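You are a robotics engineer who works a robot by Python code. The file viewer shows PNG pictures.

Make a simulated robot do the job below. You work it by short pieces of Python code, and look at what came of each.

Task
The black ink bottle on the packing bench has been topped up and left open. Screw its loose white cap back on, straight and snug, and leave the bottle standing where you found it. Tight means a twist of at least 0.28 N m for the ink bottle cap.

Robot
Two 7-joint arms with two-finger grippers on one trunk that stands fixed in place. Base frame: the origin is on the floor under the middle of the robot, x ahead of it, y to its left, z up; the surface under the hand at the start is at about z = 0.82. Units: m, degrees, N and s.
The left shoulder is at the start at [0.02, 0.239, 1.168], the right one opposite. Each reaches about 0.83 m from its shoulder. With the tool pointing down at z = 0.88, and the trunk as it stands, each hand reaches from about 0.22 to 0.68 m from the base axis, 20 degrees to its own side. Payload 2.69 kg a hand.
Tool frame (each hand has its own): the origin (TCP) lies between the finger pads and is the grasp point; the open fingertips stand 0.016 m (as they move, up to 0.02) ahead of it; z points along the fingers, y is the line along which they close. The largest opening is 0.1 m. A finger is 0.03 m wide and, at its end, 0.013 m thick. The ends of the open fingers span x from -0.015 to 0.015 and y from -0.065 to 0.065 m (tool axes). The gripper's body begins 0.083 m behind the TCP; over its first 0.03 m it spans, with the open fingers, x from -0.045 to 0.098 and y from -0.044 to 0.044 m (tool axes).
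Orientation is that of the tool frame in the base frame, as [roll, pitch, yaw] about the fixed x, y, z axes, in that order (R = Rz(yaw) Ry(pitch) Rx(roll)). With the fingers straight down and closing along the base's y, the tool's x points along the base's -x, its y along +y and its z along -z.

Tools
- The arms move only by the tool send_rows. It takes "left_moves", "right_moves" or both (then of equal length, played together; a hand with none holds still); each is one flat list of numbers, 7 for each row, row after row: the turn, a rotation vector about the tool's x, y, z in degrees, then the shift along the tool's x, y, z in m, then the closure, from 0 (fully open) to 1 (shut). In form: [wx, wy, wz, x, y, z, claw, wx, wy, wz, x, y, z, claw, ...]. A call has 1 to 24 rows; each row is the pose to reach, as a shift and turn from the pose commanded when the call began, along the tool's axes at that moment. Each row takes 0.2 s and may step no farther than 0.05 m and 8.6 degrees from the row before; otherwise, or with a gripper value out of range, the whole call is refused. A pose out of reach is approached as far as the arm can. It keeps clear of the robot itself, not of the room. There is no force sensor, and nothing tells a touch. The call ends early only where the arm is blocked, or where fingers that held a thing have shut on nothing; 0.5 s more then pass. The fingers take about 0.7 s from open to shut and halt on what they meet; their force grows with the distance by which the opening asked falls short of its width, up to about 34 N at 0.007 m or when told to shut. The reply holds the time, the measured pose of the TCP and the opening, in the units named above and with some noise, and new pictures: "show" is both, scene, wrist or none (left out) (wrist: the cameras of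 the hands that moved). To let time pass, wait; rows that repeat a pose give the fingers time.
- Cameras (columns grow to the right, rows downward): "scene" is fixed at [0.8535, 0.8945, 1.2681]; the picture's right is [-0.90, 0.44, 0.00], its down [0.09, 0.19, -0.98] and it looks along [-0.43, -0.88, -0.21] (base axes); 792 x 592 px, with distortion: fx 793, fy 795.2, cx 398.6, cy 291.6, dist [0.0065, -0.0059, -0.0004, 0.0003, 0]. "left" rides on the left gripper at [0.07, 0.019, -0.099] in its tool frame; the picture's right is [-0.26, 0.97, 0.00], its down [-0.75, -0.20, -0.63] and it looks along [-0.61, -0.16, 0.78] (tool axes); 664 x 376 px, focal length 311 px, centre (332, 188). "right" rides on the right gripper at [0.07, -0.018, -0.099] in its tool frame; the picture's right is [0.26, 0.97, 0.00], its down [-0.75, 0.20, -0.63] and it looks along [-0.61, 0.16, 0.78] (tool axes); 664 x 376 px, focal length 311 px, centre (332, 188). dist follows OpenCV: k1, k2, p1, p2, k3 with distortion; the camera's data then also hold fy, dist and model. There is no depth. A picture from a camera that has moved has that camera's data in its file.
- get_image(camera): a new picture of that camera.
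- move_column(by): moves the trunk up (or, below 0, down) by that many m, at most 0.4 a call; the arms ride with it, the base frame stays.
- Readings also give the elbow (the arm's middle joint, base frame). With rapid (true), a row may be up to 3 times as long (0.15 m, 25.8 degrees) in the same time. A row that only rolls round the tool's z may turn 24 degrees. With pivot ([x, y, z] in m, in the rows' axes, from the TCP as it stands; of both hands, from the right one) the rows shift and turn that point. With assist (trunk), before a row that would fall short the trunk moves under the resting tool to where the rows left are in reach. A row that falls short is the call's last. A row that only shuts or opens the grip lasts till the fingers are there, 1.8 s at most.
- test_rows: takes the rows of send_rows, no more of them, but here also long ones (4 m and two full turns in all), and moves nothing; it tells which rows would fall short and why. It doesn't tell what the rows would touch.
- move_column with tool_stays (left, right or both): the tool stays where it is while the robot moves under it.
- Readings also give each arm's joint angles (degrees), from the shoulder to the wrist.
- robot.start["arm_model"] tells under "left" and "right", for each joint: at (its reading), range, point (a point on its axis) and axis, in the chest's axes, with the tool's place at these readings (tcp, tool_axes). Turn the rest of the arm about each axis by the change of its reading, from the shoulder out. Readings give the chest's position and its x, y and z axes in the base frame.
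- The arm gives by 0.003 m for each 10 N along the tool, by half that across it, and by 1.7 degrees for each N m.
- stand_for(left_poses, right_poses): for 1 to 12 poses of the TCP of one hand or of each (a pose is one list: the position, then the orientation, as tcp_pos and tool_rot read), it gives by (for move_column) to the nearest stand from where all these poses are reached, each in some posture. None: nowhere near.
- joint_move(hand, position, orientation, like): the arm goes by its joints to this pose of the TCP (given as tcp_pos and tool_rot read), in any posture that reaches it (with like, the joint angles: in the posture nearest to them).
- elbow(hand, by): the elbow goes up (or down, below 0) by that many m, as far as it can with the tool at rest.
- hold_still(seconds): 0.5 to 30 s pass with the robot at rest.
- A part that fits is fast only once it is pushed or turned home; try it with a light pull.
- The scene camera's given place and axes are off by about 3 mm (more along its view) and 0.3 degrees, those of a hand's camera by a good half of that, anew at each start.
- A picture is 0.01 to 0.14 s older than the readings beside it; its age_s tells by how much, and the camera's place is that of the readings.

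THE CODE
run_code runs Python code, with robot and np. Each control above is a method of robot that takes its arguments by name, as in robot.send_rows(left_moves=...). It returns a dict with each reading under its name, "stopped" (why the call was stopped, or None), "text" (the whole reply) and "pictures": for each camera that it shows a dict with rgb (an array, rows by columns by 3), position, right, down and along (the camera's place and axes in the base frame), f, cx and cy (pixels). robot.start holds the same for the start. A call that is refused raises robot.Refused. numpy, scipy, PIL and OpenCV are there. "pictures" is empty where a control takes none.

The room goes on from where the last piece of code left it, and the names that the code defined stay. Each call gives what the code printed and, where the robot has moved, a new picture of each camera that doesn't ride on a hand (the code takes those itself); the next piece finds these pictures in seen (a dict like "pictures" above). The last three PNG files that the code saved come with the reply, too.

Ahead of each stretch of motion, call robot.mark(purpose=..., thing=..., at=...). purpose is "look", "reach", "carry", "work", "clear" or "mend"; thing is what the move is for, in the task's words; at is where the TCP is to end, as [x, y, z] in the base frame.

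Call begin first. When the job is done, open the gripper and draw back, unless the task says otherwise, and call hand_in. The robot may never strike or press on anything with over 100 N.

Request:
begin()

```text
The code runs in /workdir/runs/start0.
clock: 0.0
left_tcp_pos: [0.5183, 0.1185, 1.1468]
left_tool_rot: [179.8, -0.2, 179.9]
left_opening: 0.1004
left_joint angles: [148.0, -5.9, 14.1, 75.4, -3.0, -71.3, 16.0]
left_elbow: [0.2141, 0.1985, 1.4229]
right_tcp_pos: [0.4568, -0.2059, 1.1105]
right_tool_rot: [-180.0, -0.1, -179.8]
right_opening: 0.1002
right_joint angles: [157.8, 2.9, 8.3, 100.1, -7.0, -57.5, 10.3]
right_elbow: [0.1707, -0.2537, 1.4556]
trunk travel left (down, up): [-0.395, 0.295]
chest position: [0.0199, 0.0006, 1.1675]
chest axes: [[0.9999, 0.0002, -0.0173], [-0.0002, 1.0, 0.0], [0.0173, 0.0, 0.9999]]
at 0 s; pictures: scene
```

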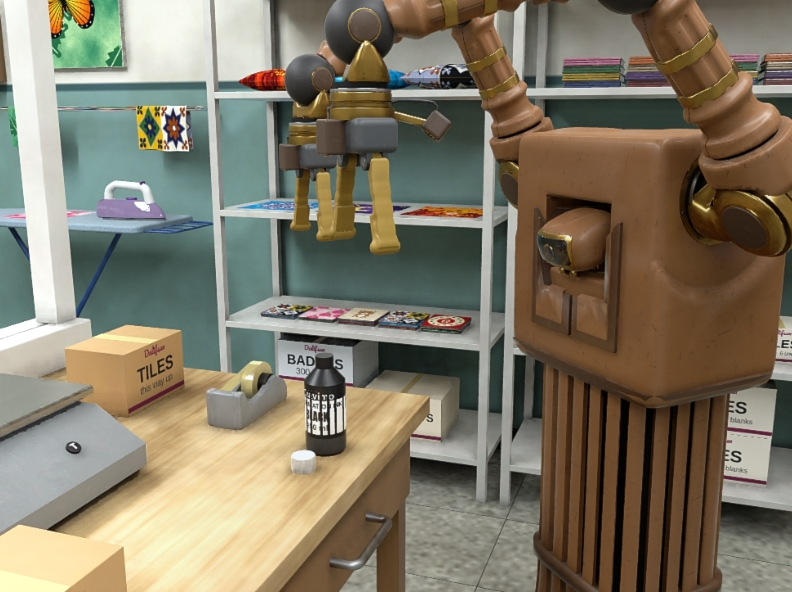

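```python
from PIL import Image
print(robot.start.keys())
print(robot.start['text'])
print(robot.start['arm_model'])
P={}
for c in ['scene','left','right']:
    r=robot.get_image(camera=c)
    p=r['pictures'][c]; P[c]=p
    print(c,{k:v for k,v in p.items() if k!='rgb'})
    if c!='scene': Image.fromarray(p['rgb']).resize((1328,752),Image.LANCZOS).save(c+'.png')
Image.fromarray(P['scene']['rgb']).crop((250,330,400,500)).resize((900,1020),Image.LANCZOS).save('s.png')
```

```text
dict_keys(['stopped', 'text', 'clock', 'left_tcp_pos', 'left_tool_rot', 'left_opening', 'left_joint angles', 'left_elbow', 'right_tcp_pos', 'right_tool_rot', 'right_opening', 'right_joint angles', 'right_elbow', 'trunk travel left (down, up)', 'chest position', 'chest axes', 'pictures', 'arm_model'])
clock: 0.0
left_tcp_pos: [0.5183, 0.1185, 1.1468]
left_tool_rot: [179.8, -0.2, 179.9]
left_opening: 0.1004
left_joint angles: [148.0, -5.9, 14.1, 75.4, -3.0, -71.3, 16.0]
left_elbow: [0.2141, 0.1985, 1.4229]
right_tcp_pos: [0.4568, -0.2059, 1.1105]
right_tool_rot: [-180.0, -0.1, -179.8]
right_opening: 0.1002
right_joint angles: [157.8, 2.9, 8.3, 100.1, -7.0, -57.5, 10.3]
right_elbow: [0.1707, -0.2537, 1.4556]
trunk travel left (down, up): [-0.395, 0.295]
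chest position: [0.0199, 0.0006, 1.1675]
chest axes: [[0.9999, 0.0002, -0.0173], [-0.0002, 1.0, 0.0], [0.0173, 0.0, 0.9999]]
{'left': {'at': [147.96, -5.92, 14.14, 75.42, -3.04, -71.3, 16.05], 'range': [[-66.0, 170.0], [-23.0, 147.0], [-147.0, 147.0], [2.0, 144.0], [-164.0, 164.0], [-115.0, 115.0], [-172.0, 172.0]], 'point': [[-0.0002, 0.1698, 0.0004], [-0.0002, 0.2388, 0.0004], [0.0494, 0.2289, 0.0828], [0.1894, 0.1984, 0.2597], [0.2856, 0.1724, 0.2604], [0.4719, 0.1195, 0.2016], [0.4738, 0.1196, 0.1466]], 'axis': [[0.0, -1.0, 0.0], [-0.8567, 0.0, 0.5158], [-0.513, 0.1031, -0.8522], [0.261, 0.9645, -0.0404], [-0.9206, 0.2612, 0.2904], [-0.276, -0.9611, -0.0104], [-0.0333, -0.0013, 0.9994]], 'slides': [False, False, False, False, False, False, False], 'tcp': [0.4787, 0.1198, -0.0033], 'tool_axes': [[-0.9994, -0.0002, -0.0333], [-0.0003, 1.0, 0.0012], [0.0333, 0.0013, -0.9994]]}, 'right': {'at': [157.8, 2.86, 8.3, 100.1, -6.98, -57.51, 10.27], 'range': [[-66.0, 170.0], [-23.0, 147.0], [-147.0, 147.0], [2.0, 144.0], [-164.0, 164.0], [-115.0, 115.0], [-172.0, 172.0]], 'point': [[-0.0002, -0.1698, 0.0004], [-0.0002, -0.2388, 0.0004], [0.0347, -0.2436, 0.0905], [0.1437, -0.2506, 0.2902], [0.2397, -0.237, 0.267], [0.4112, -0.2065, 0.164], [0.413, -0.2065, 0.109]], 'axis': [[0.0, -1.0, 0.0], [0.9322, 0.0, -0.3618], [0.3614, -0.0499, 0.9311], [-0.1167, 0.9883, 0.0983], [0.8474, 0.1507, -0.5092], [0.1788, -0.9839, 0.0064], [0.0334, -0.0004, -0.9994]], 'slides': [False, False, False, False, False, False, False], 'tcp': [0.418, -0.2065, -0.0409], 'tool_axes': [[-0.9994, -0.0007, -0.0334], [-0.0007, 1.0, -0.0005], [0.0334, -0.0004, -0.9994]]}}
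scene {'position': array([0.8535, 0.8945, 1.2681]), 'right': array([-0.9   ,  0.4358,  0.    ]), 'down': array([ 0.0933,  0.1927, -0.9768]), 'along': array([-0.4257, -0.8792, -0.2141]), 'f': 793.0, 'cx': 398.6, 'cy': 291.6, 'fy': 795.2, 'dist': array([ 0.0065, -0.0059, -0.0004,  0.0003,  0.    ]), 'model': 'radial', 'age_s': 0.08}
left {'position': array([0.4501, 0.1389, 1.2453]), 'right': array([ 0.2566,  0.9666, -0.    ]), 'down': array([ 0.7524, -0.1996,  0.6278]), 'along': array([ 0.6067, -0.161 , -0.7783]), 'f': 310.8, 'cx': 332.0, 'cy': 188.0, 'age_s': 0.084}
right {'position': array([ 0.3879, -0.2249,  1.2113]), 'right': array([-2.576e-01,  9.662e-01,  1.000e-04]), 'down': array([0.7505, 0.2001, 0.6299]), 'along': array([ 0.6086,  0.1623, -0.7768]), 'f': 310.8, 'cx': 332.0, 'cy': 188.0, 'age_s': 0.079}
at 0 s; pictures: left.png, right.png, s.png
```

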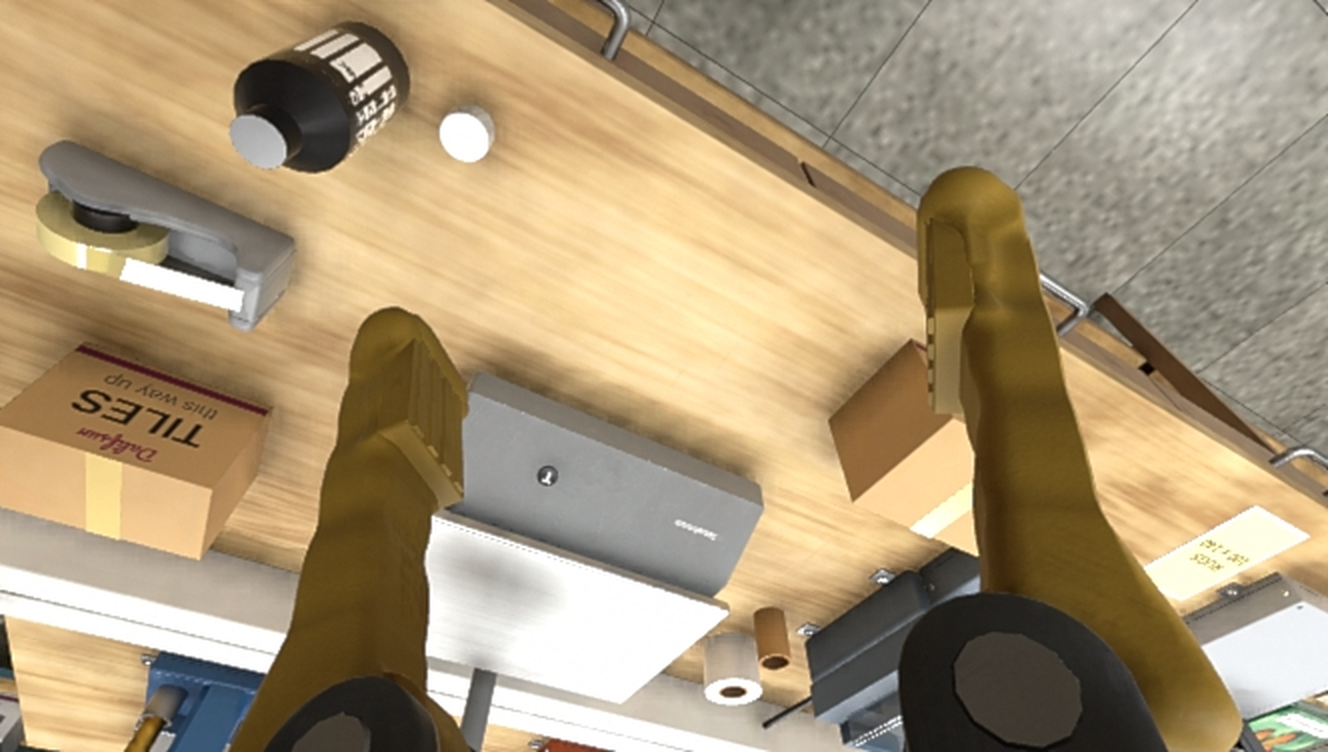

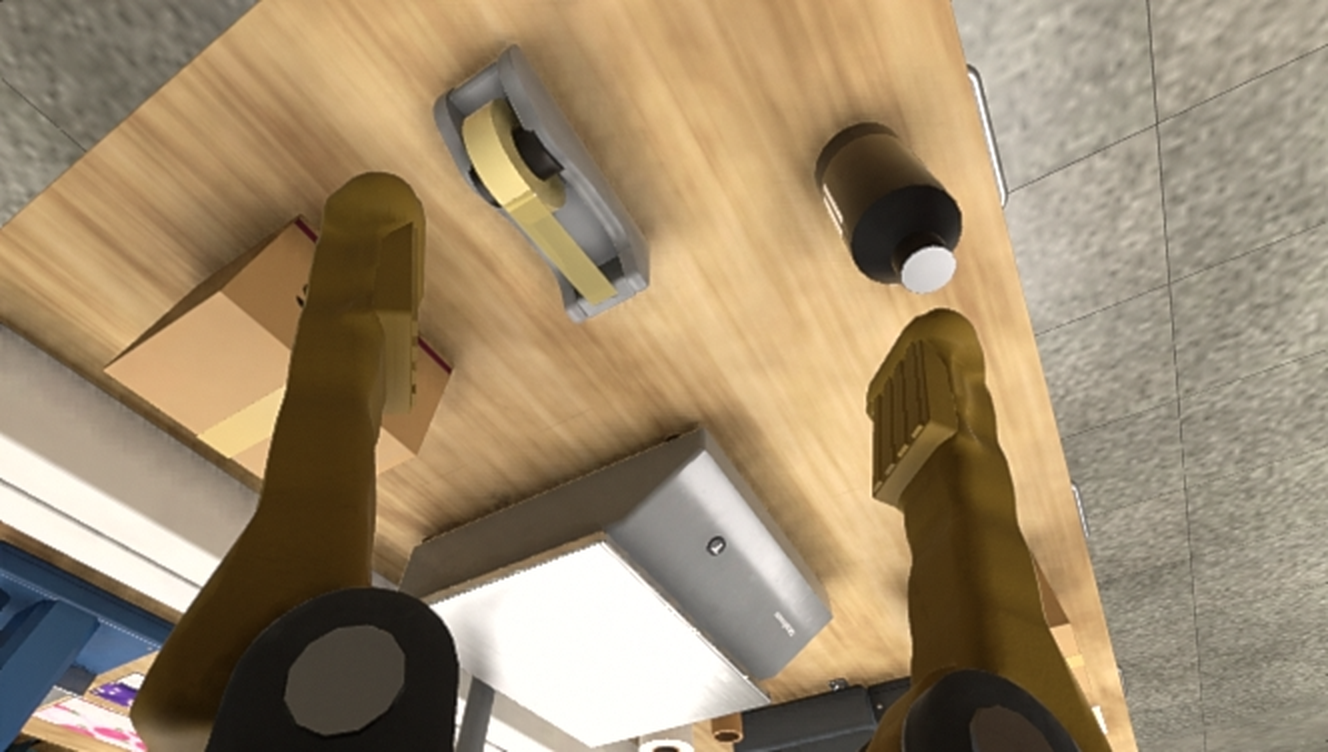

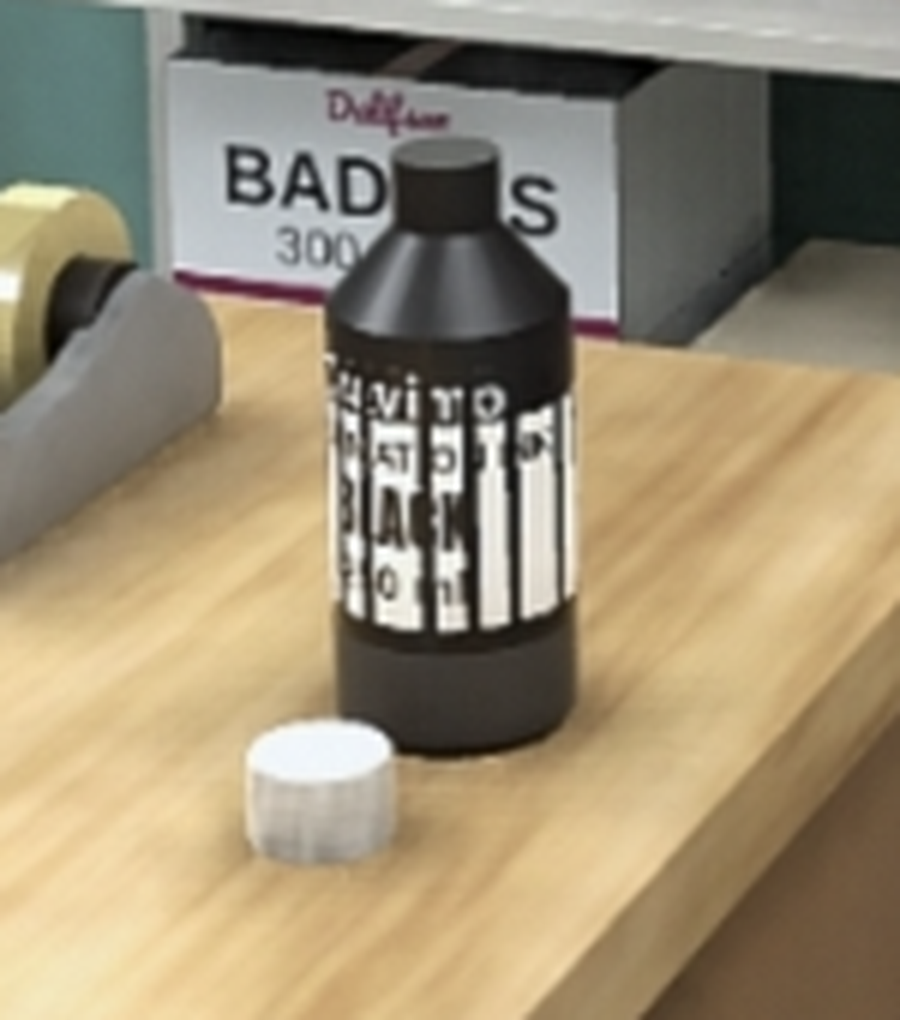

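```python
import cv2
from scipy.spatial.transform import Rotation as Rot
def ray(p,u,v):
    fy=p.get('fy',p['f'])
    if 'dist' in p:
        K=np.array([[p['f'],0,p['cx']],[0,fy,p['cy']],[0,0,1]])
        x,y=cv2.undistortPoints(np.array([[[u,v]]],float),K,np.array(p['dist']))[0,0]
    else: x,y=(u-p['cx'])/p['f'],(v-p['cy'])/fy
    d=np.array(p['along'])+x*np.array(p['right'])+y*np.array(p['down'])
    return np.array(p['position']),d/np.linalg.norm(d)
def tri(rs):
    A=sum(np.eye(3)-np.outer(d,d) for o,d in rs); b=sum((np.eye(3)-np.outer(d,d))@o for o,d in rs)
    X=np.linalg.solve(A,b)
    return X,[np.linalg.norm(np.cross(X-o,d)) for o,d in rs]
def atz(r,z):
    o,d=r; return o+d*(z-o[2])/d[2]
def proj(p,X):
    X=np.atleast_2d(X)-p['position']
    x=X@p['right']/(X@p['along']); y=X@p['down']/(X@p['along'])
    if 'dist' in p:
        k1,k2,p1,p2,k3=p['dist']; r2=x*x+y*y; g=1+k1*r2+k2*r2*r2
        x,y=x*g+2*p1*x*y+p2*(r2+2*x*x), y*g+p1*(r2+2*y*y)+2*p2*x*y
    return np.stack([p['cx']+p['f']*x,p['cy']+p.get('fy',p['f'])*y],1)
np.set_printoptions(precision=4,suppress=True)
print(tri([ray(P['scene'],323.7,355),ray(P['left'],128.5,70),ray(P['right'],463.5,134)]))
print(tri([ray(P['left'],128.5,70),ray(P['right'],463.5,134)]))
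print(tri([ray(P['scene'],303,454.5),ray(P['left'],232,68)]))
Image.fromarray(P['left']['rgb']).crop((100,0,260,100)).resize((1280,800),Image.BICUBIC).save('left.png')
Image.fromarray(P['right']['rgb']).crop((380,50,520,160)).resize((1120,880),Image.BICUBIC).save('right.png')
for nm,c,uv in [('disp1','right',(257,22)),('disp2','right',(324,140)),('disp3','right',(288,160)),('edge1','right',(475,0)),('edge2','right',(560,370)),('edge3','right',(130,0)),('edge4','right',(0,115))]:
    print(nm,atz(ray(P[c],*uv),0.82))
```

```text
(array([ 0.4957, -0.0691,  0.9548]), [np.float64(0.003437222123019152), np.float64(0.0028344766610261204), np.float64(0.0009050641524853684)])
(array([ 0.4949, -0.0682,  0.9525]), [np.float64(0.0007636772023852333), np.float64(0.0007636772023851495)])
(array([ 0.5452, -0.0189,  0.8423]), [np.float64(0.0032029748814085372), np.float64(0.0032029748814084514)])
disp1 [ 0.4828 -0.2874  0.82  ]
disp2 [ 0.6114 -0.1772  0.82  ]
disp3 [ 0.659  -0.2214  0.82  ]
edge1 [ 0.4001 -0.0607  0.82  ]
edge2 [1.2121 0.7232 0.82  ]
edge3 [ 0.4967 -0.4232  0.82  ]
edge4 [ 0.6872 -0.6128  0.82  ]
at 0 s; pictures: left.png, right.png
```

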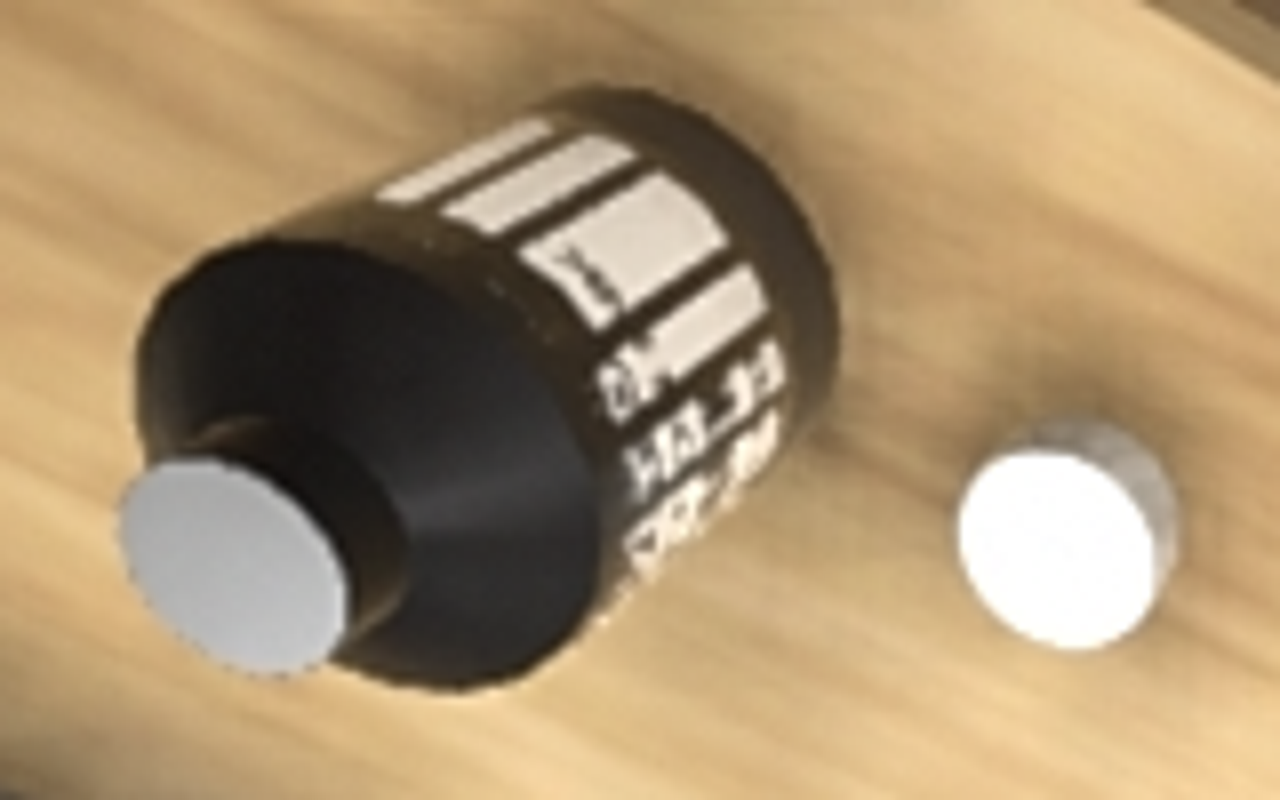

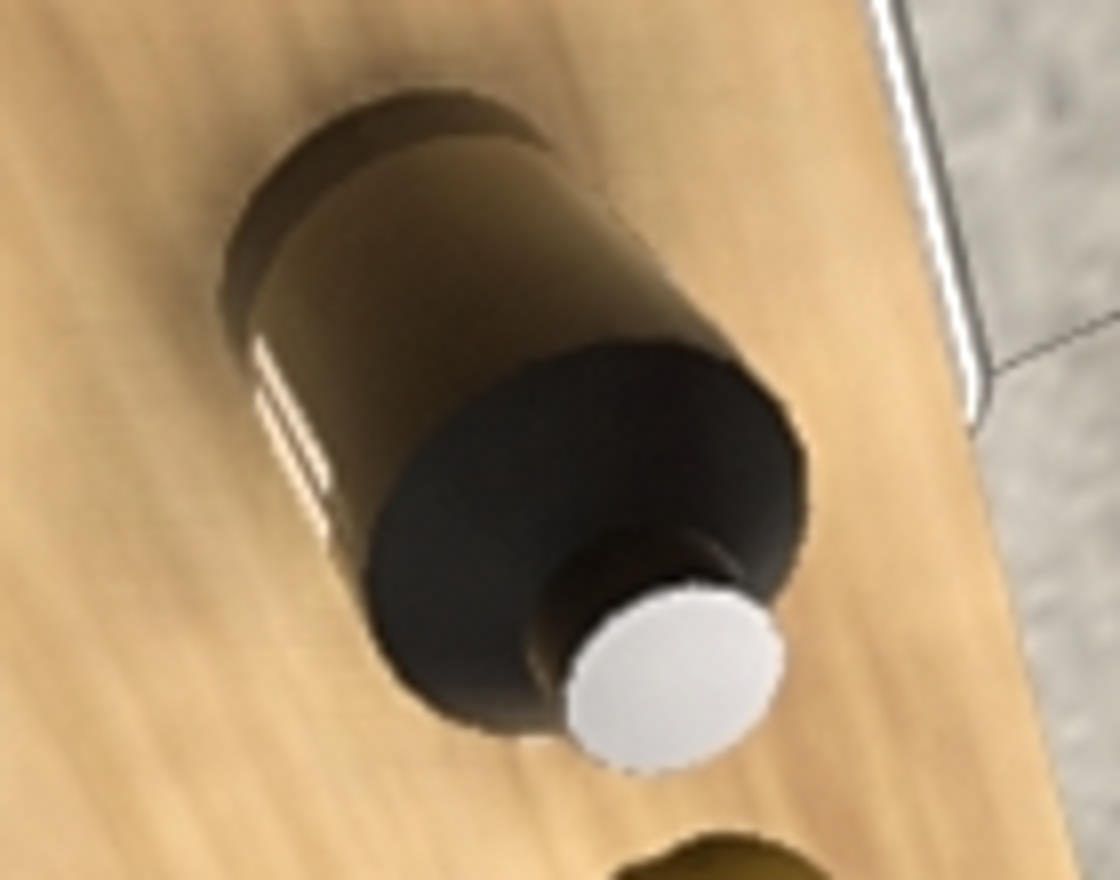

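```python
from scipy.optimize import least_squares
from scipy.ndimage import map_coordinates
def circ(c,r,n=72):
    t=np.linspace(0,2*np.pi,n,endpoint=False)
    return np.array(c)+r*np.stack([np.cos(t),np.sin(t),0*t],1)
def overlay(p,box,s,curves,name):
    im=np.array(Image.fromarray(p['rgb']).crop(box).resize(((box[2]-box[0])*s,(box[3]-box[1])*s),Image.BICUBIC))
    for cu in curves:
        uv=(proj(p,cu)-np.array(box[:2])+0.5)*s
        for q in uv: cv2.circle(im,(int(q[0]),int(q[1])),1,(255,0,0),-1)
    Image.fromarray(im).save(name)
def edgepts(p,c,rmin,rmax,ch=2,n=48,sign=-1):
    im=p['rgb'][...,ch].astype(float); out=[]
    for t in np.linspace(0,2*np.pi,n,endpoint=False):
        rr=np.arange(rmin,rmax,0.1)
        v=map_coordinates(im,[c[1]+rr*np.sin(t),c[0]+rr*np.cos(t)],order=3)
        g=np.gradient(v)*sign; i=np.argmax(g)
        out.append([c[0]+rr[i]*np.cos(t),c[1]+rr[i]*np.sin(t)])
    return np.array(out)
def fitc(p,pts,z):
    X=np.array([atz(ray(p,*q),z) for q in pts])[:,:2]
    s=least_squares(lambda a:np.linalg.norm(X-a[:2],axis=1)-a[2],[*X.mean(0),0.012],loss='soft_l1',f_scale=0.0003)
    return s.x,np.std(s.fun)
eL=edgepts(P['left'],(128.5,70),8,19); eR=edgepts(P['right'],(463.5,134),8,19)
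for z in [0.948,0.950,0.952,0.954,0.956]:
    print(z,fitc(P['left'],eL,z),fitc(P['right'],eR,z))
eC=edgepts(P['left'],(231.5,68),9,14.5)
for z in [0.836,0.840,0.844]: print(z,fitc(P['left'],eC,z))
B=np.array([0.4949,-0.0682])
S=dict(P['scene']); d=proj(S,[*B,0.9525])[0]-np.array([323.7,355]); print(d)
S['cx']-=d[0]; S['cy']-=d[1]
Ct,e=tri([ray(S,303,454.5),ray(P['left'],231.5,68.2)]);print(Ct,e)
cur=[circ([*B,0.9525],0.012),circ([*B,0.937],0.012),circ([*B,0.917],0.0275),circ([*B,0.82],0.0275),circ(Ct,0.016),circ([*Ct[:2],0.82],0.016)]
overlay(S,(270,340,370,490),7,cur,'s.png');overlay(P['left'],(100,0,260,100),8,cur,'left.png');overlay(P['right'],(380,50,520,160),8,cur,'right.png')
```

```text
0.948 (array([ 0.4956, -0.071 ,  0.0123]), np.float64(0.0005053797800244418)) (array([ 0.4982, -0.0649,  0.0126]), np.float64(0.0002079269836051968))
0.95 (array([ 0.4953, -0.0696,  0.0122]), np.float64(0.0005019139413180478)) (array([ 0.4974, -0.0661,  0.0125]), np.float64(0.00020634585647772243))
0.952 (array([ 0.495 , -0.0682,  0.0121]), np.float64(0.0004984484989637495)) (array([ 0.4966, -0.0673,  0.0124]), np.float64(0.00020476475667505223))
0.954 (array([ 0.4947, -0.0668,  0.012 ]), np.float64(0.0004949834448097321)) (array([ 0.4957, -0.0686,  0.0123]), np.float64(0.00020318370028225293))
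0.956 (array([ 0.4943, -0.0654,  0.012 ]), np.float64(0.000491518800566403)) (array([ 0.4949, -0.0698,  0.0122]), np.float64(0.00020160267920021883))
0.836 (array([ 0.5443, -0.0201,  0.0156]), np.float64(0.0001842485441252906))
0.84 (array([ 0.5434, -0.0186,  0.0155]), np.float64(0.00018244349130874975))
0.844 (array([ 0.5425, -0.017 ,  0.0153]), np.float64(0.00018063854317648548))
[2.9348 3.1752]
[ 0.5438 -0.0196  0.8383] [np.float64(0.0005050006391087077), np.float64(0.0005050006391086236)]
at 0 s; pictures: s.png, left.png, right.png
```

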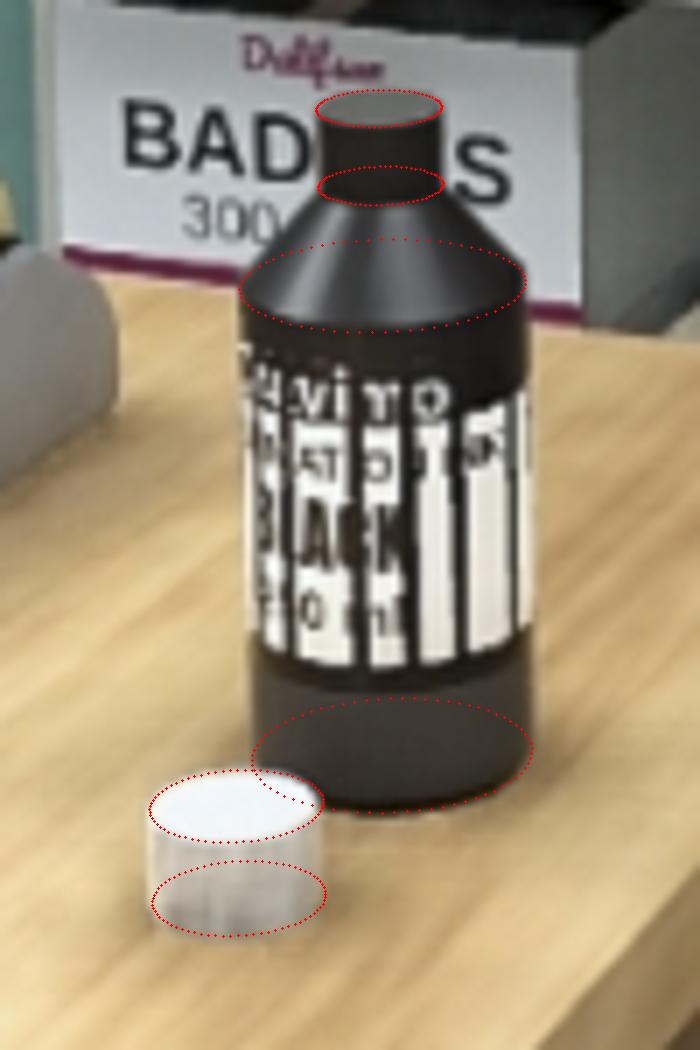

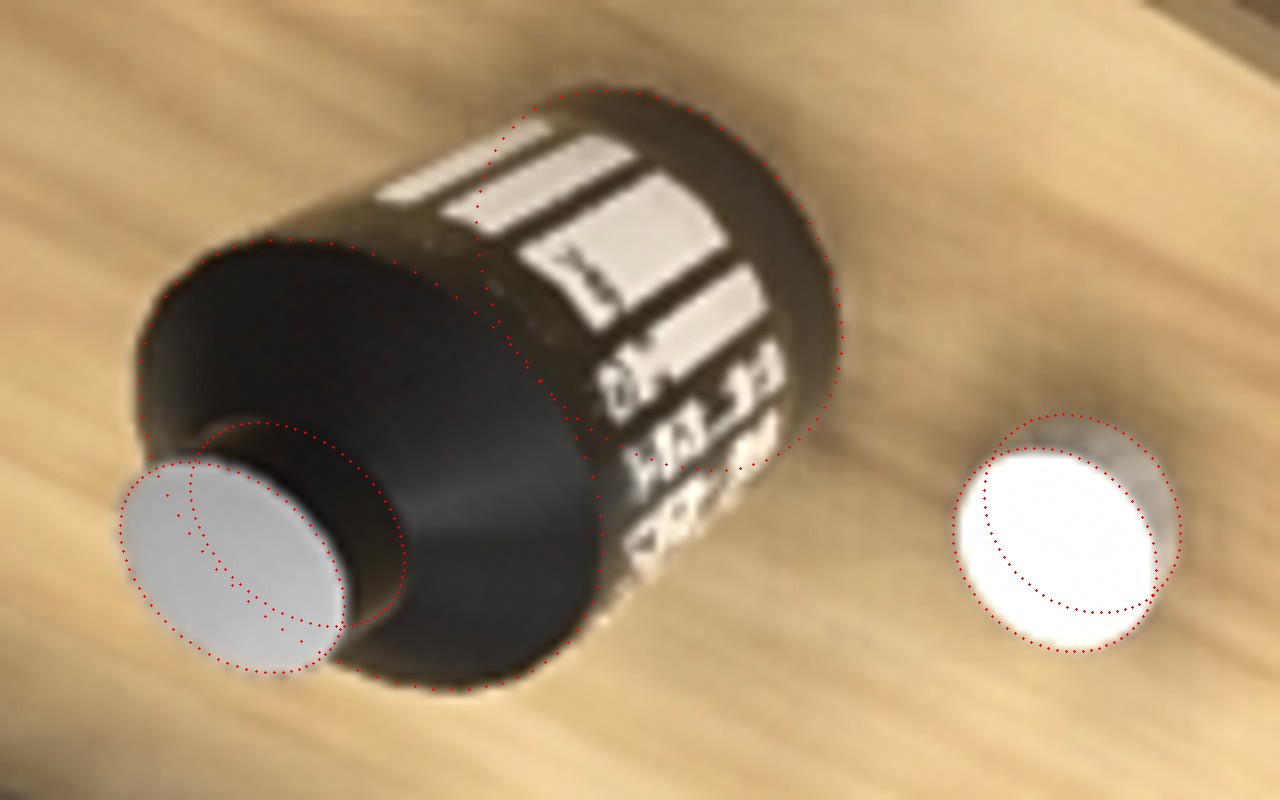

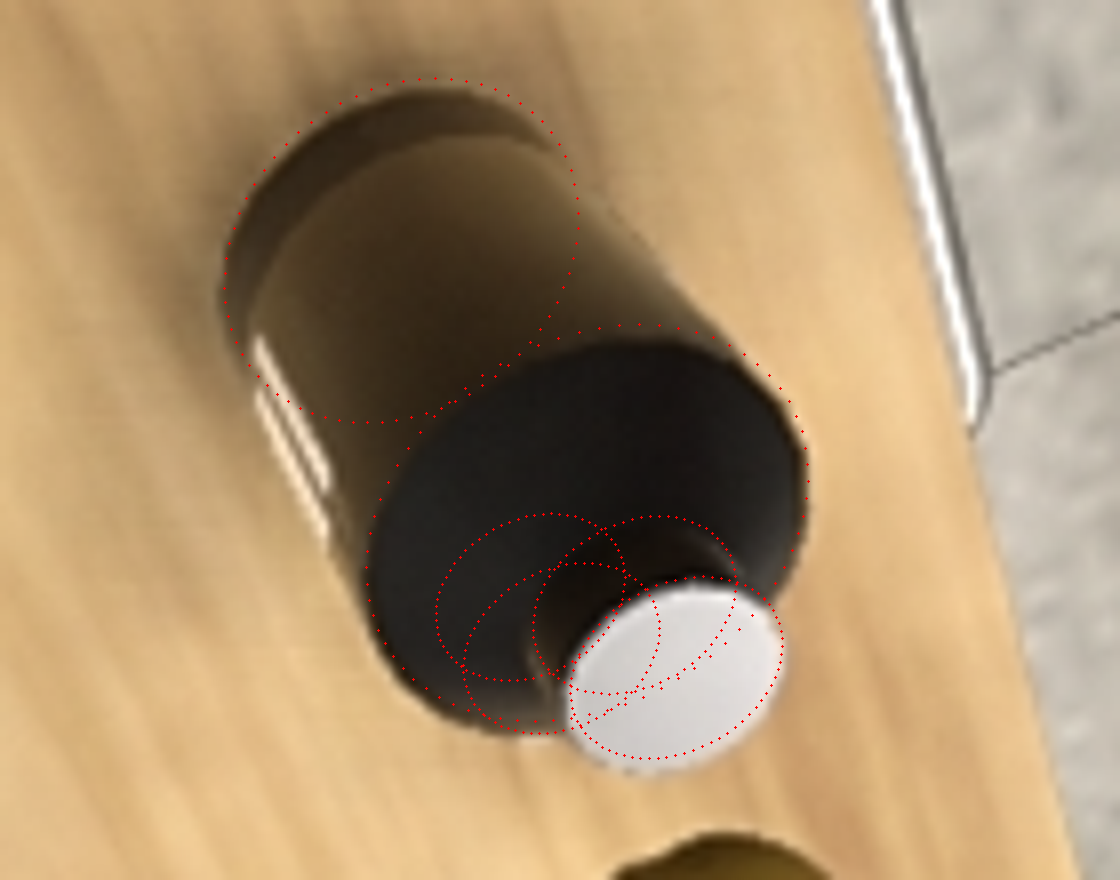

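```python
def pose(r,h): return np.array(r[h+'_tcp_pos']),Rot.from_euler('xyz',r[h+'_tool_rot'],degrees=True)
pL,RL=pose(robot.start,'left'); pR,RR=pose(robot.start,'right')
def line(a,b,n=30): return np.linspace(a,b,n)
def boxc(x0,x1,y0,y1,z): return np.vstack([line([x0,y0,z],[x1,y0,z]),line([x1,y0,z],[x1,y1,z]),line([x1,y1,z],[x0,y1,z]),line([x0,y1,z],[x0,y0,z])])
cur=[pL+RL.apply(c) for c in [boxc(-.045,.098,-.044,.044,-.083),boxc(-.045,.098,-.044,.044,-.113),boxc(-.015,.015,-.065,.065,.016),line([0,-.05,0],[0,.05,0])]]
overlay(S,(270,20,470,270),5,cur,'s.png')
overlay(S,(270,20,470,270),5,[],'s2.png')
```

```text
at 0 s; pictures: s.png, s2.png
```

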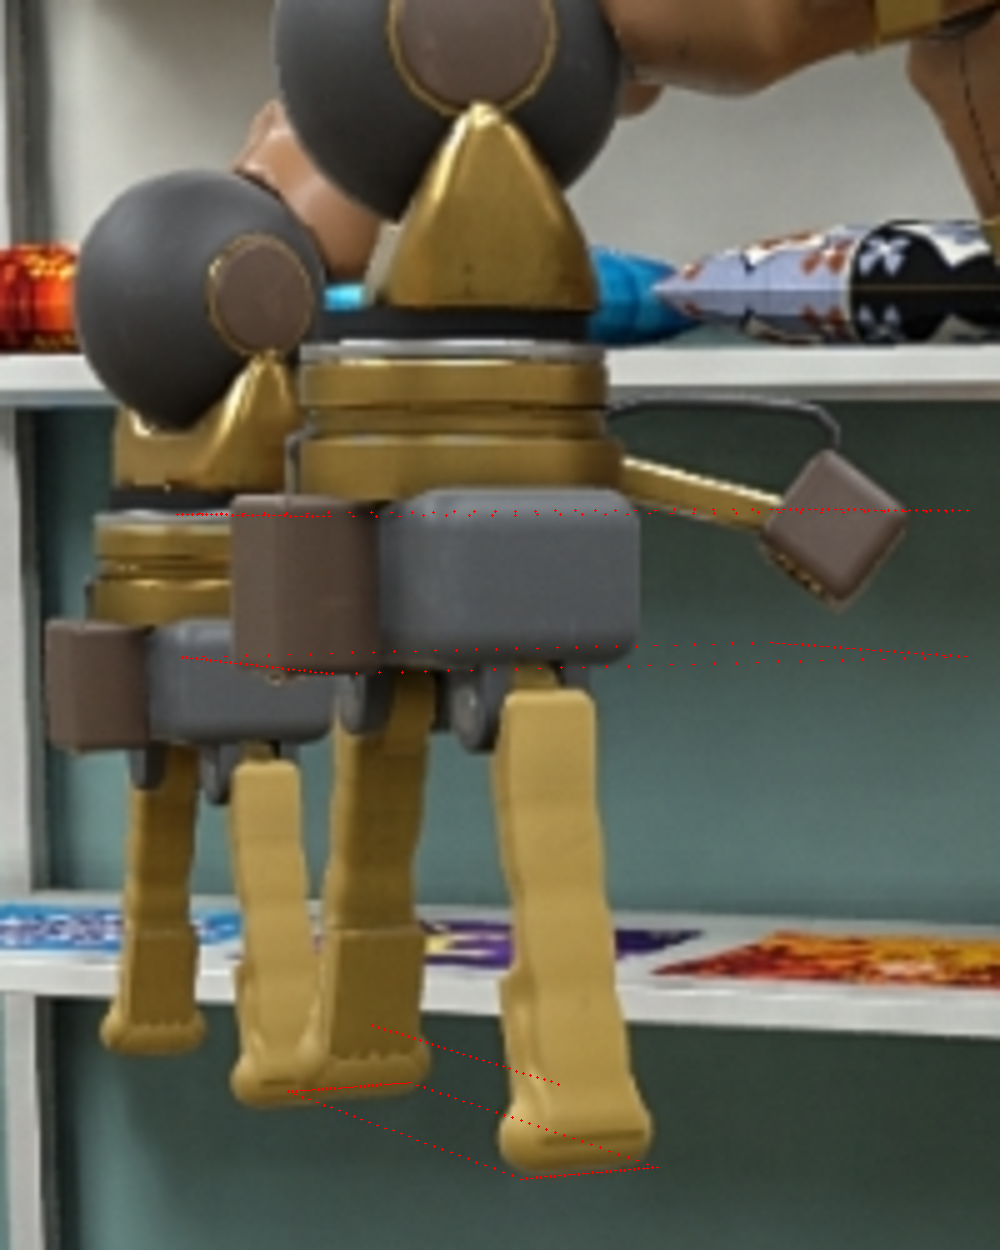

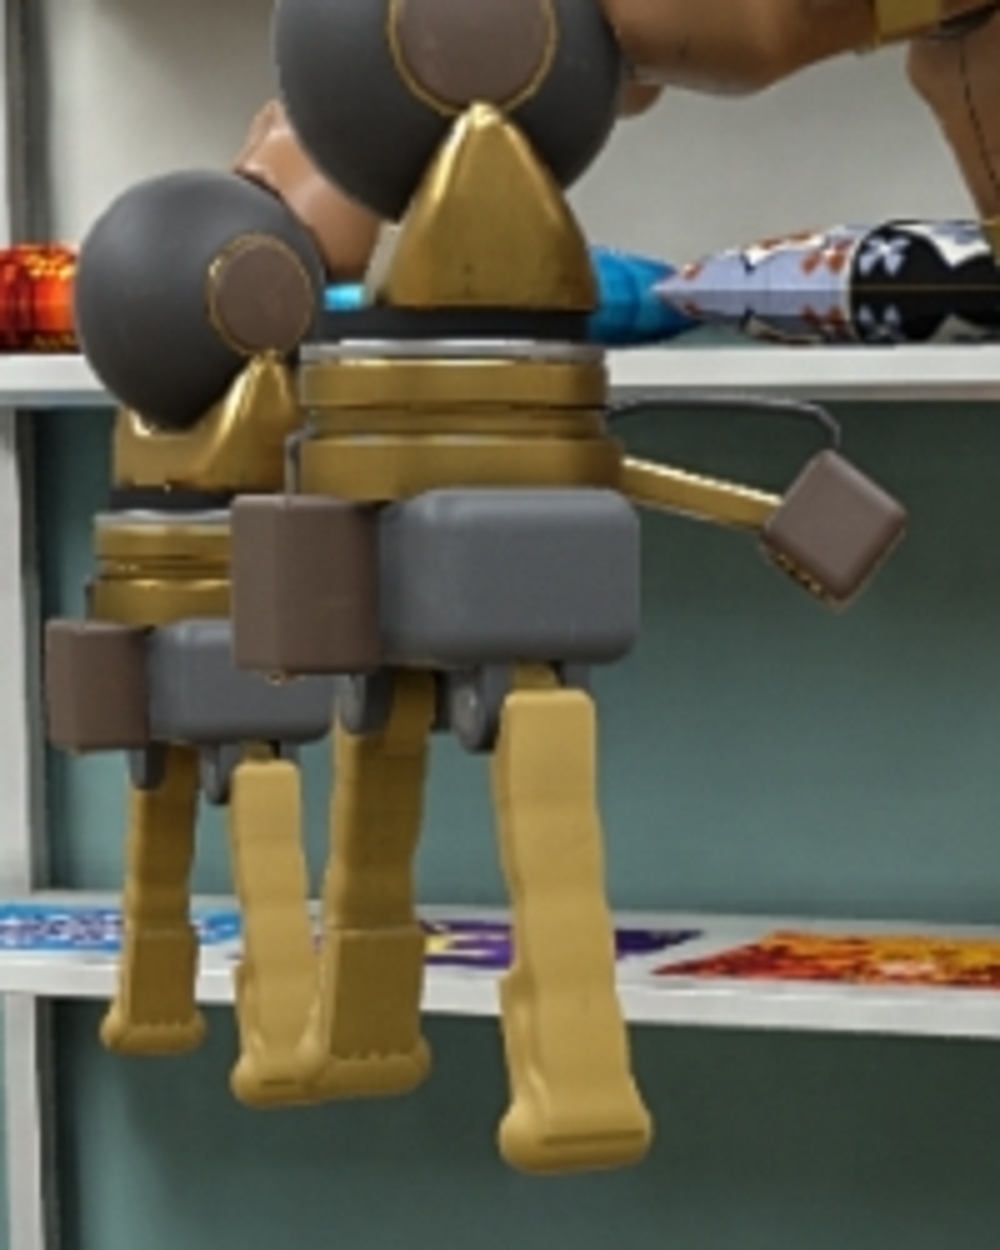

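```python
def avgpose(n=8):
    rs=[robot.get_image(camera='left') for _ in range(n)]
    out={}
    for h in ['left','right']:
        ps=[pose(r,h) for r in rs]
        out[h]=(np.mean([p for p,_ in ps],0),Rot.concatenate([R for _,R in ps]).mean())
    return out,rs
r0=robot.get_image(camera='left'); print(r0.keys())
try:
    cmd,rs=avgpose()
    print(np.std([r['left_tcp_pos'] for r in rs],0),[r['left_tool_rot'] for r in rs])
except Exception as e:
    print('no readings',e); cmd={'left':(pL,RL),'right':(pR,RR)}
for h in cmd: print(h,cmd[h][0],cmd[h][1].as_euler('xyz',degrees=True))
def rows(h,path):
    p0,R0=cmd[h]; out=[]
    for p,R,c in path:
        out+= list((R0.inv()*R).as_rotvec(degrees=True))+list(R0.inv().apply(np.array(p)-p0))+[c]
    return [float(x) for x in out]
def steps(h,path):
    pp=[cmd[h]]+[(p,R) for p,R,c in path]
    return max(np.linalg.norm(b[0]-a[0]) for a,b in zip(pp,pp[1:])),max(np.degrees((a[1].inv()*b[1]).magnitude()) for a,b in zip(pp,pp[1:]))
def go(left=None,right=None,test=False,**kw):
    a={}
    if left: a['left_moves']=rows('left',left)
    if right: a['right_moves']=rows('right',right)
    if test: return robot.test_rows(**a)
    r=robot.send_rows(**a,**kw)
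    if left: cmd['left']=(np.array(left[-1][0]),left[-1][1])
    if right: cmd['right']=(np.array(right[-1][0]),right[-1][1])
    print(r['text']); return r
def bez(pts,t):
    pts=[np.array(p,float) for p in pts]
    while len(pts)>1: pts=[a*(1-t)+b*t for a,b in zip(pts,pts[1:])]
    return pts[0]
def ease(t,k=0.6): t=min(max(t,0),1); return (1-k)*t+k*(3*t*t-2*t**3)
def slerp(A,Bq,t): return A*Rot.from_rotvec((A.inv()*Bq).as_rotvec()*t)
def down(yaw): return Rot.from_euler('xyz',[180,0,yaw],degrees=True)
B=np.array([0.4955,-0.0678]); C=np.array([0.5438,-0.0196])
Rg=Rot.from_euler('z',45,degrees=True)*Rot.from_euler('y',-65,degrees=True)*down(180)
print(Rg.as_matrix())
G=np.array([*B,0.885]); zt=Rg.apply([0,0,1]); pre=G-0.07*zt
N=13
pr=[(bez([cmd['right'][0],pre-0.06*zt+[0,0,0.02],pre],ease(i/N)),slerp(cmd['right'][1],Rg,ease(i/N)),0.0) for i in range(1,N+1)]
pl=[(bez([cmd['left'][0],[*C,1.08],[*C,1.0],[*C,0.92]],ease(i/N)),slerp(cmd['left'][1],down(193),ease(i/10)),0.45*min(1,i/8)) for i in range(1,N+1)]
print(steps('left',pl),steps('right',pr))
print(go(pl+[([*C,0.842],down(193),0.45)],pr+[(G,Rg,0)],test=True)['text'])
```

```text
dict_keys(['stopped', 'text', 'taken', 'pictures'])
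no readings 'left_tcp_pos'
left [0.5183 0.1185 1.1468] [179.8  -0.2 179.9]
right [ 0.4568 -0.2059  1.1105] [-180.    -0.1 -179.8]
[[-0.2988 -0.7071  0.6409]
 [-0.2988  0.7071  0.6409]
 [-0.9063  0.     -0.4226]]
(np.float64(0.028700231025265355), np.float64(1.687716470729312)) (np.float64(0.02424773702193262), np.float64(7.749724221666805))
every row is in reach
at 0 s; pictures: scene
```

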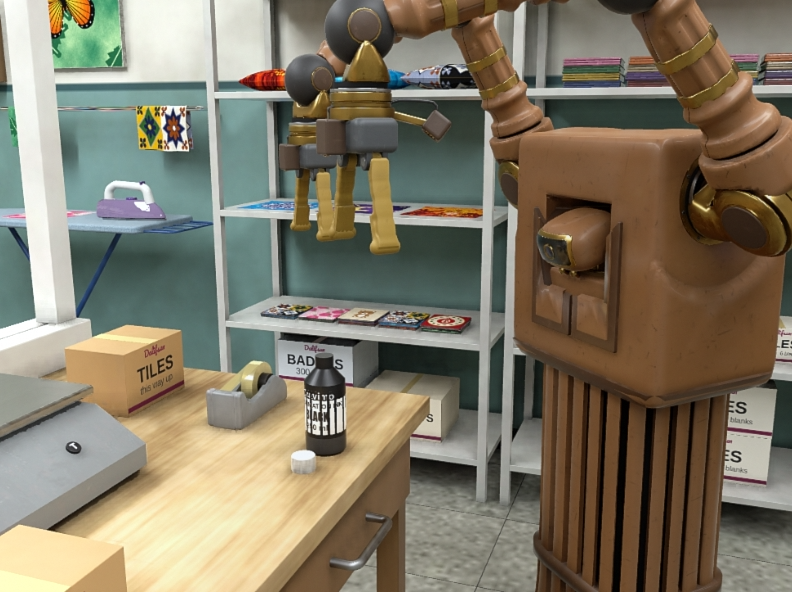

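```python
cmd={'left':(pL,down(180)),'right':(pR,down(180))}
robot.mark(purpose='reach',thing='black ink bottle (right hand) and white cap (left hand)',at=[float(x) for x in G])
r1=go(pl,pr,show='both')
for c in ['left','right']:
    p=r1['pictures'][c]
    cur=[circ([*B,0.9527],0.012),circ([*B,0.937],0.012),circ([*B,0.917],0.0275),circ([*B,0.82],0.0275),circ([*C,0.8383],0.0157),circ([*C,0.82],0.0157)]
    overlay(p,(0,0,664,376),2,cur,c+'.png')
print(pre,Rg.as_euler('xyz',degrees=True))
```

```text
clock: 4.1
left_tcp_pos: [0.5433, -0.017, 0.9196]
left_tool_rot: [179.8, -0.1, -166.9]
left_opening: 0.0547
left_joint angles: [115.6, -17.0, 25.3, 60.5, -19.7, -55.9, 50.4]
left_elbow: [0.3068, 0.1324, 1.2754]
right_tcp_pos: [0.4473, -0.1138, 0.9156]
right_tool_rot: [-179.8, 64.7, -134.7]
right_opening: 0.1002
right_joint angles: [119.1, 19.8, 10.3, 128.7, -44.9, 57.1, -22.8]
right_elbow: [0.3002, -0.3402, 1.291]
left joints allow a turn about the tool's z of: [230.0, -10.0]
right joints allow a turn about the tool's z of: [340.0, -120.0]
trunk travel left (down, up): [-0.395, 0.295]
chest position: [0.0203, -0.0001, 1.1684]
chest axes: [[0.9998, 0.0002, -0.0173], [-0.0002, 1.0, 0.0001], [0.0173, -0.0001, 0.9998]]
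[ 0.4506 -0.1127  0.9146] [ 180.   65. -135.]
at 4 s; pictures: scene, left.png, right.png
```

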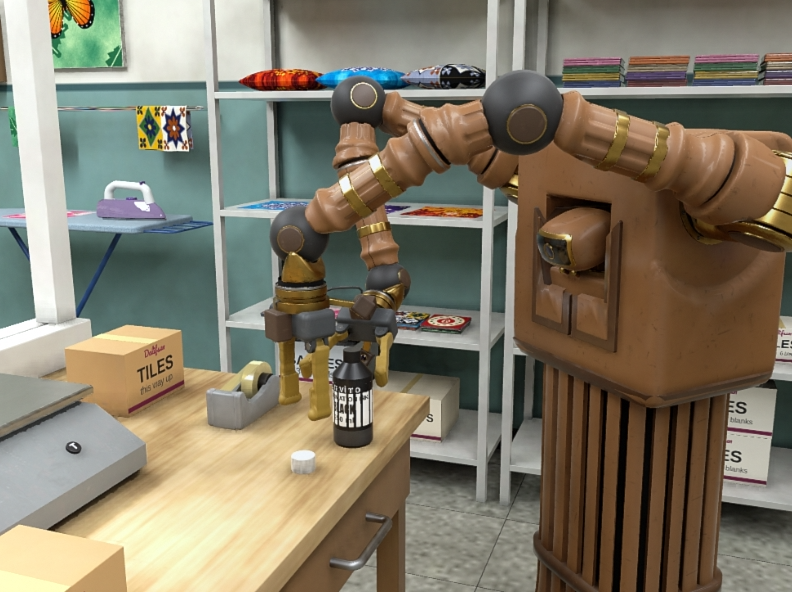

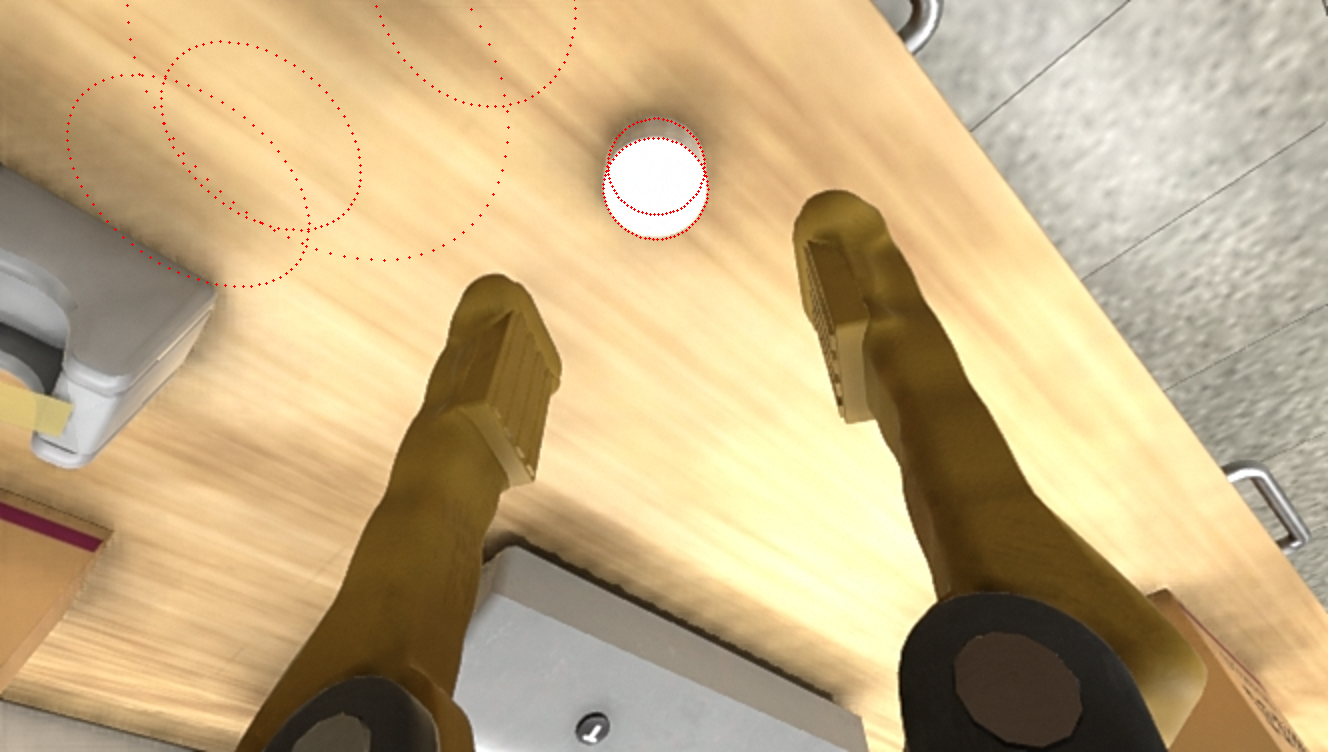

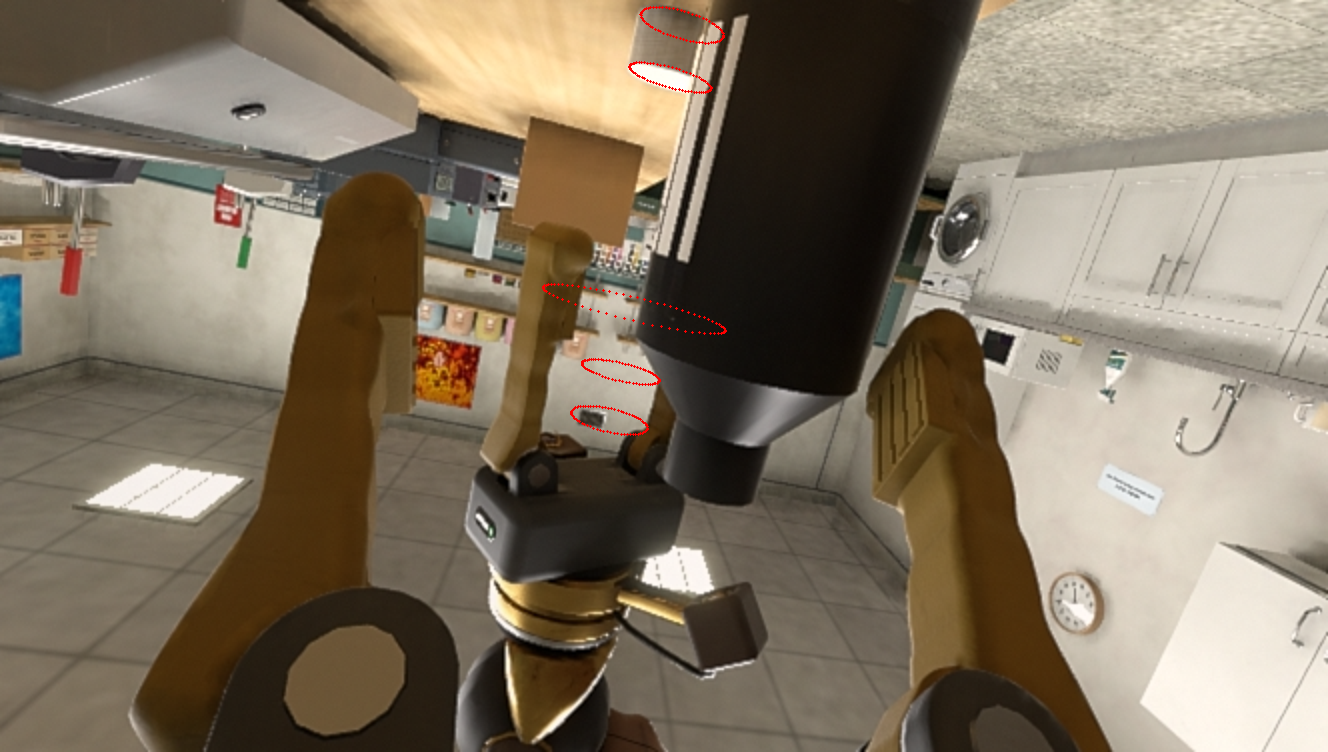

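```python
def snap():
    Q={}
    for c in ['scene','left','right']:
        Q[c]=robot.get_image(camera=c)['pictures'][c]
    Q['S']=dict(Q['scene']); Q['S']['cx']=S['cx']; Q['S']['cy']=S['cy']
    return Q
Q=snap()
for c in ['left','right']: print(c,Q[c]['position'],r1['pictures'][c]['position'])
overlay(Q['S'],(260,290,420,490),6,[],'s.png')
overlay(Q['right'],(280,0,520,280),4,[],'right.png')
overlay(Q['left'],(0,0,664,376),2,[],'left.png')
```

```text
left [ 0.4699 -0.015   1.0192] [ 0.4699 -0.015   1.0192]
right [ 0.3783 -0.2107  0.8943] [ 0.3783 -0.2107  0.8943]
at 4 s; pictures: s.png, right.png, left.png
```

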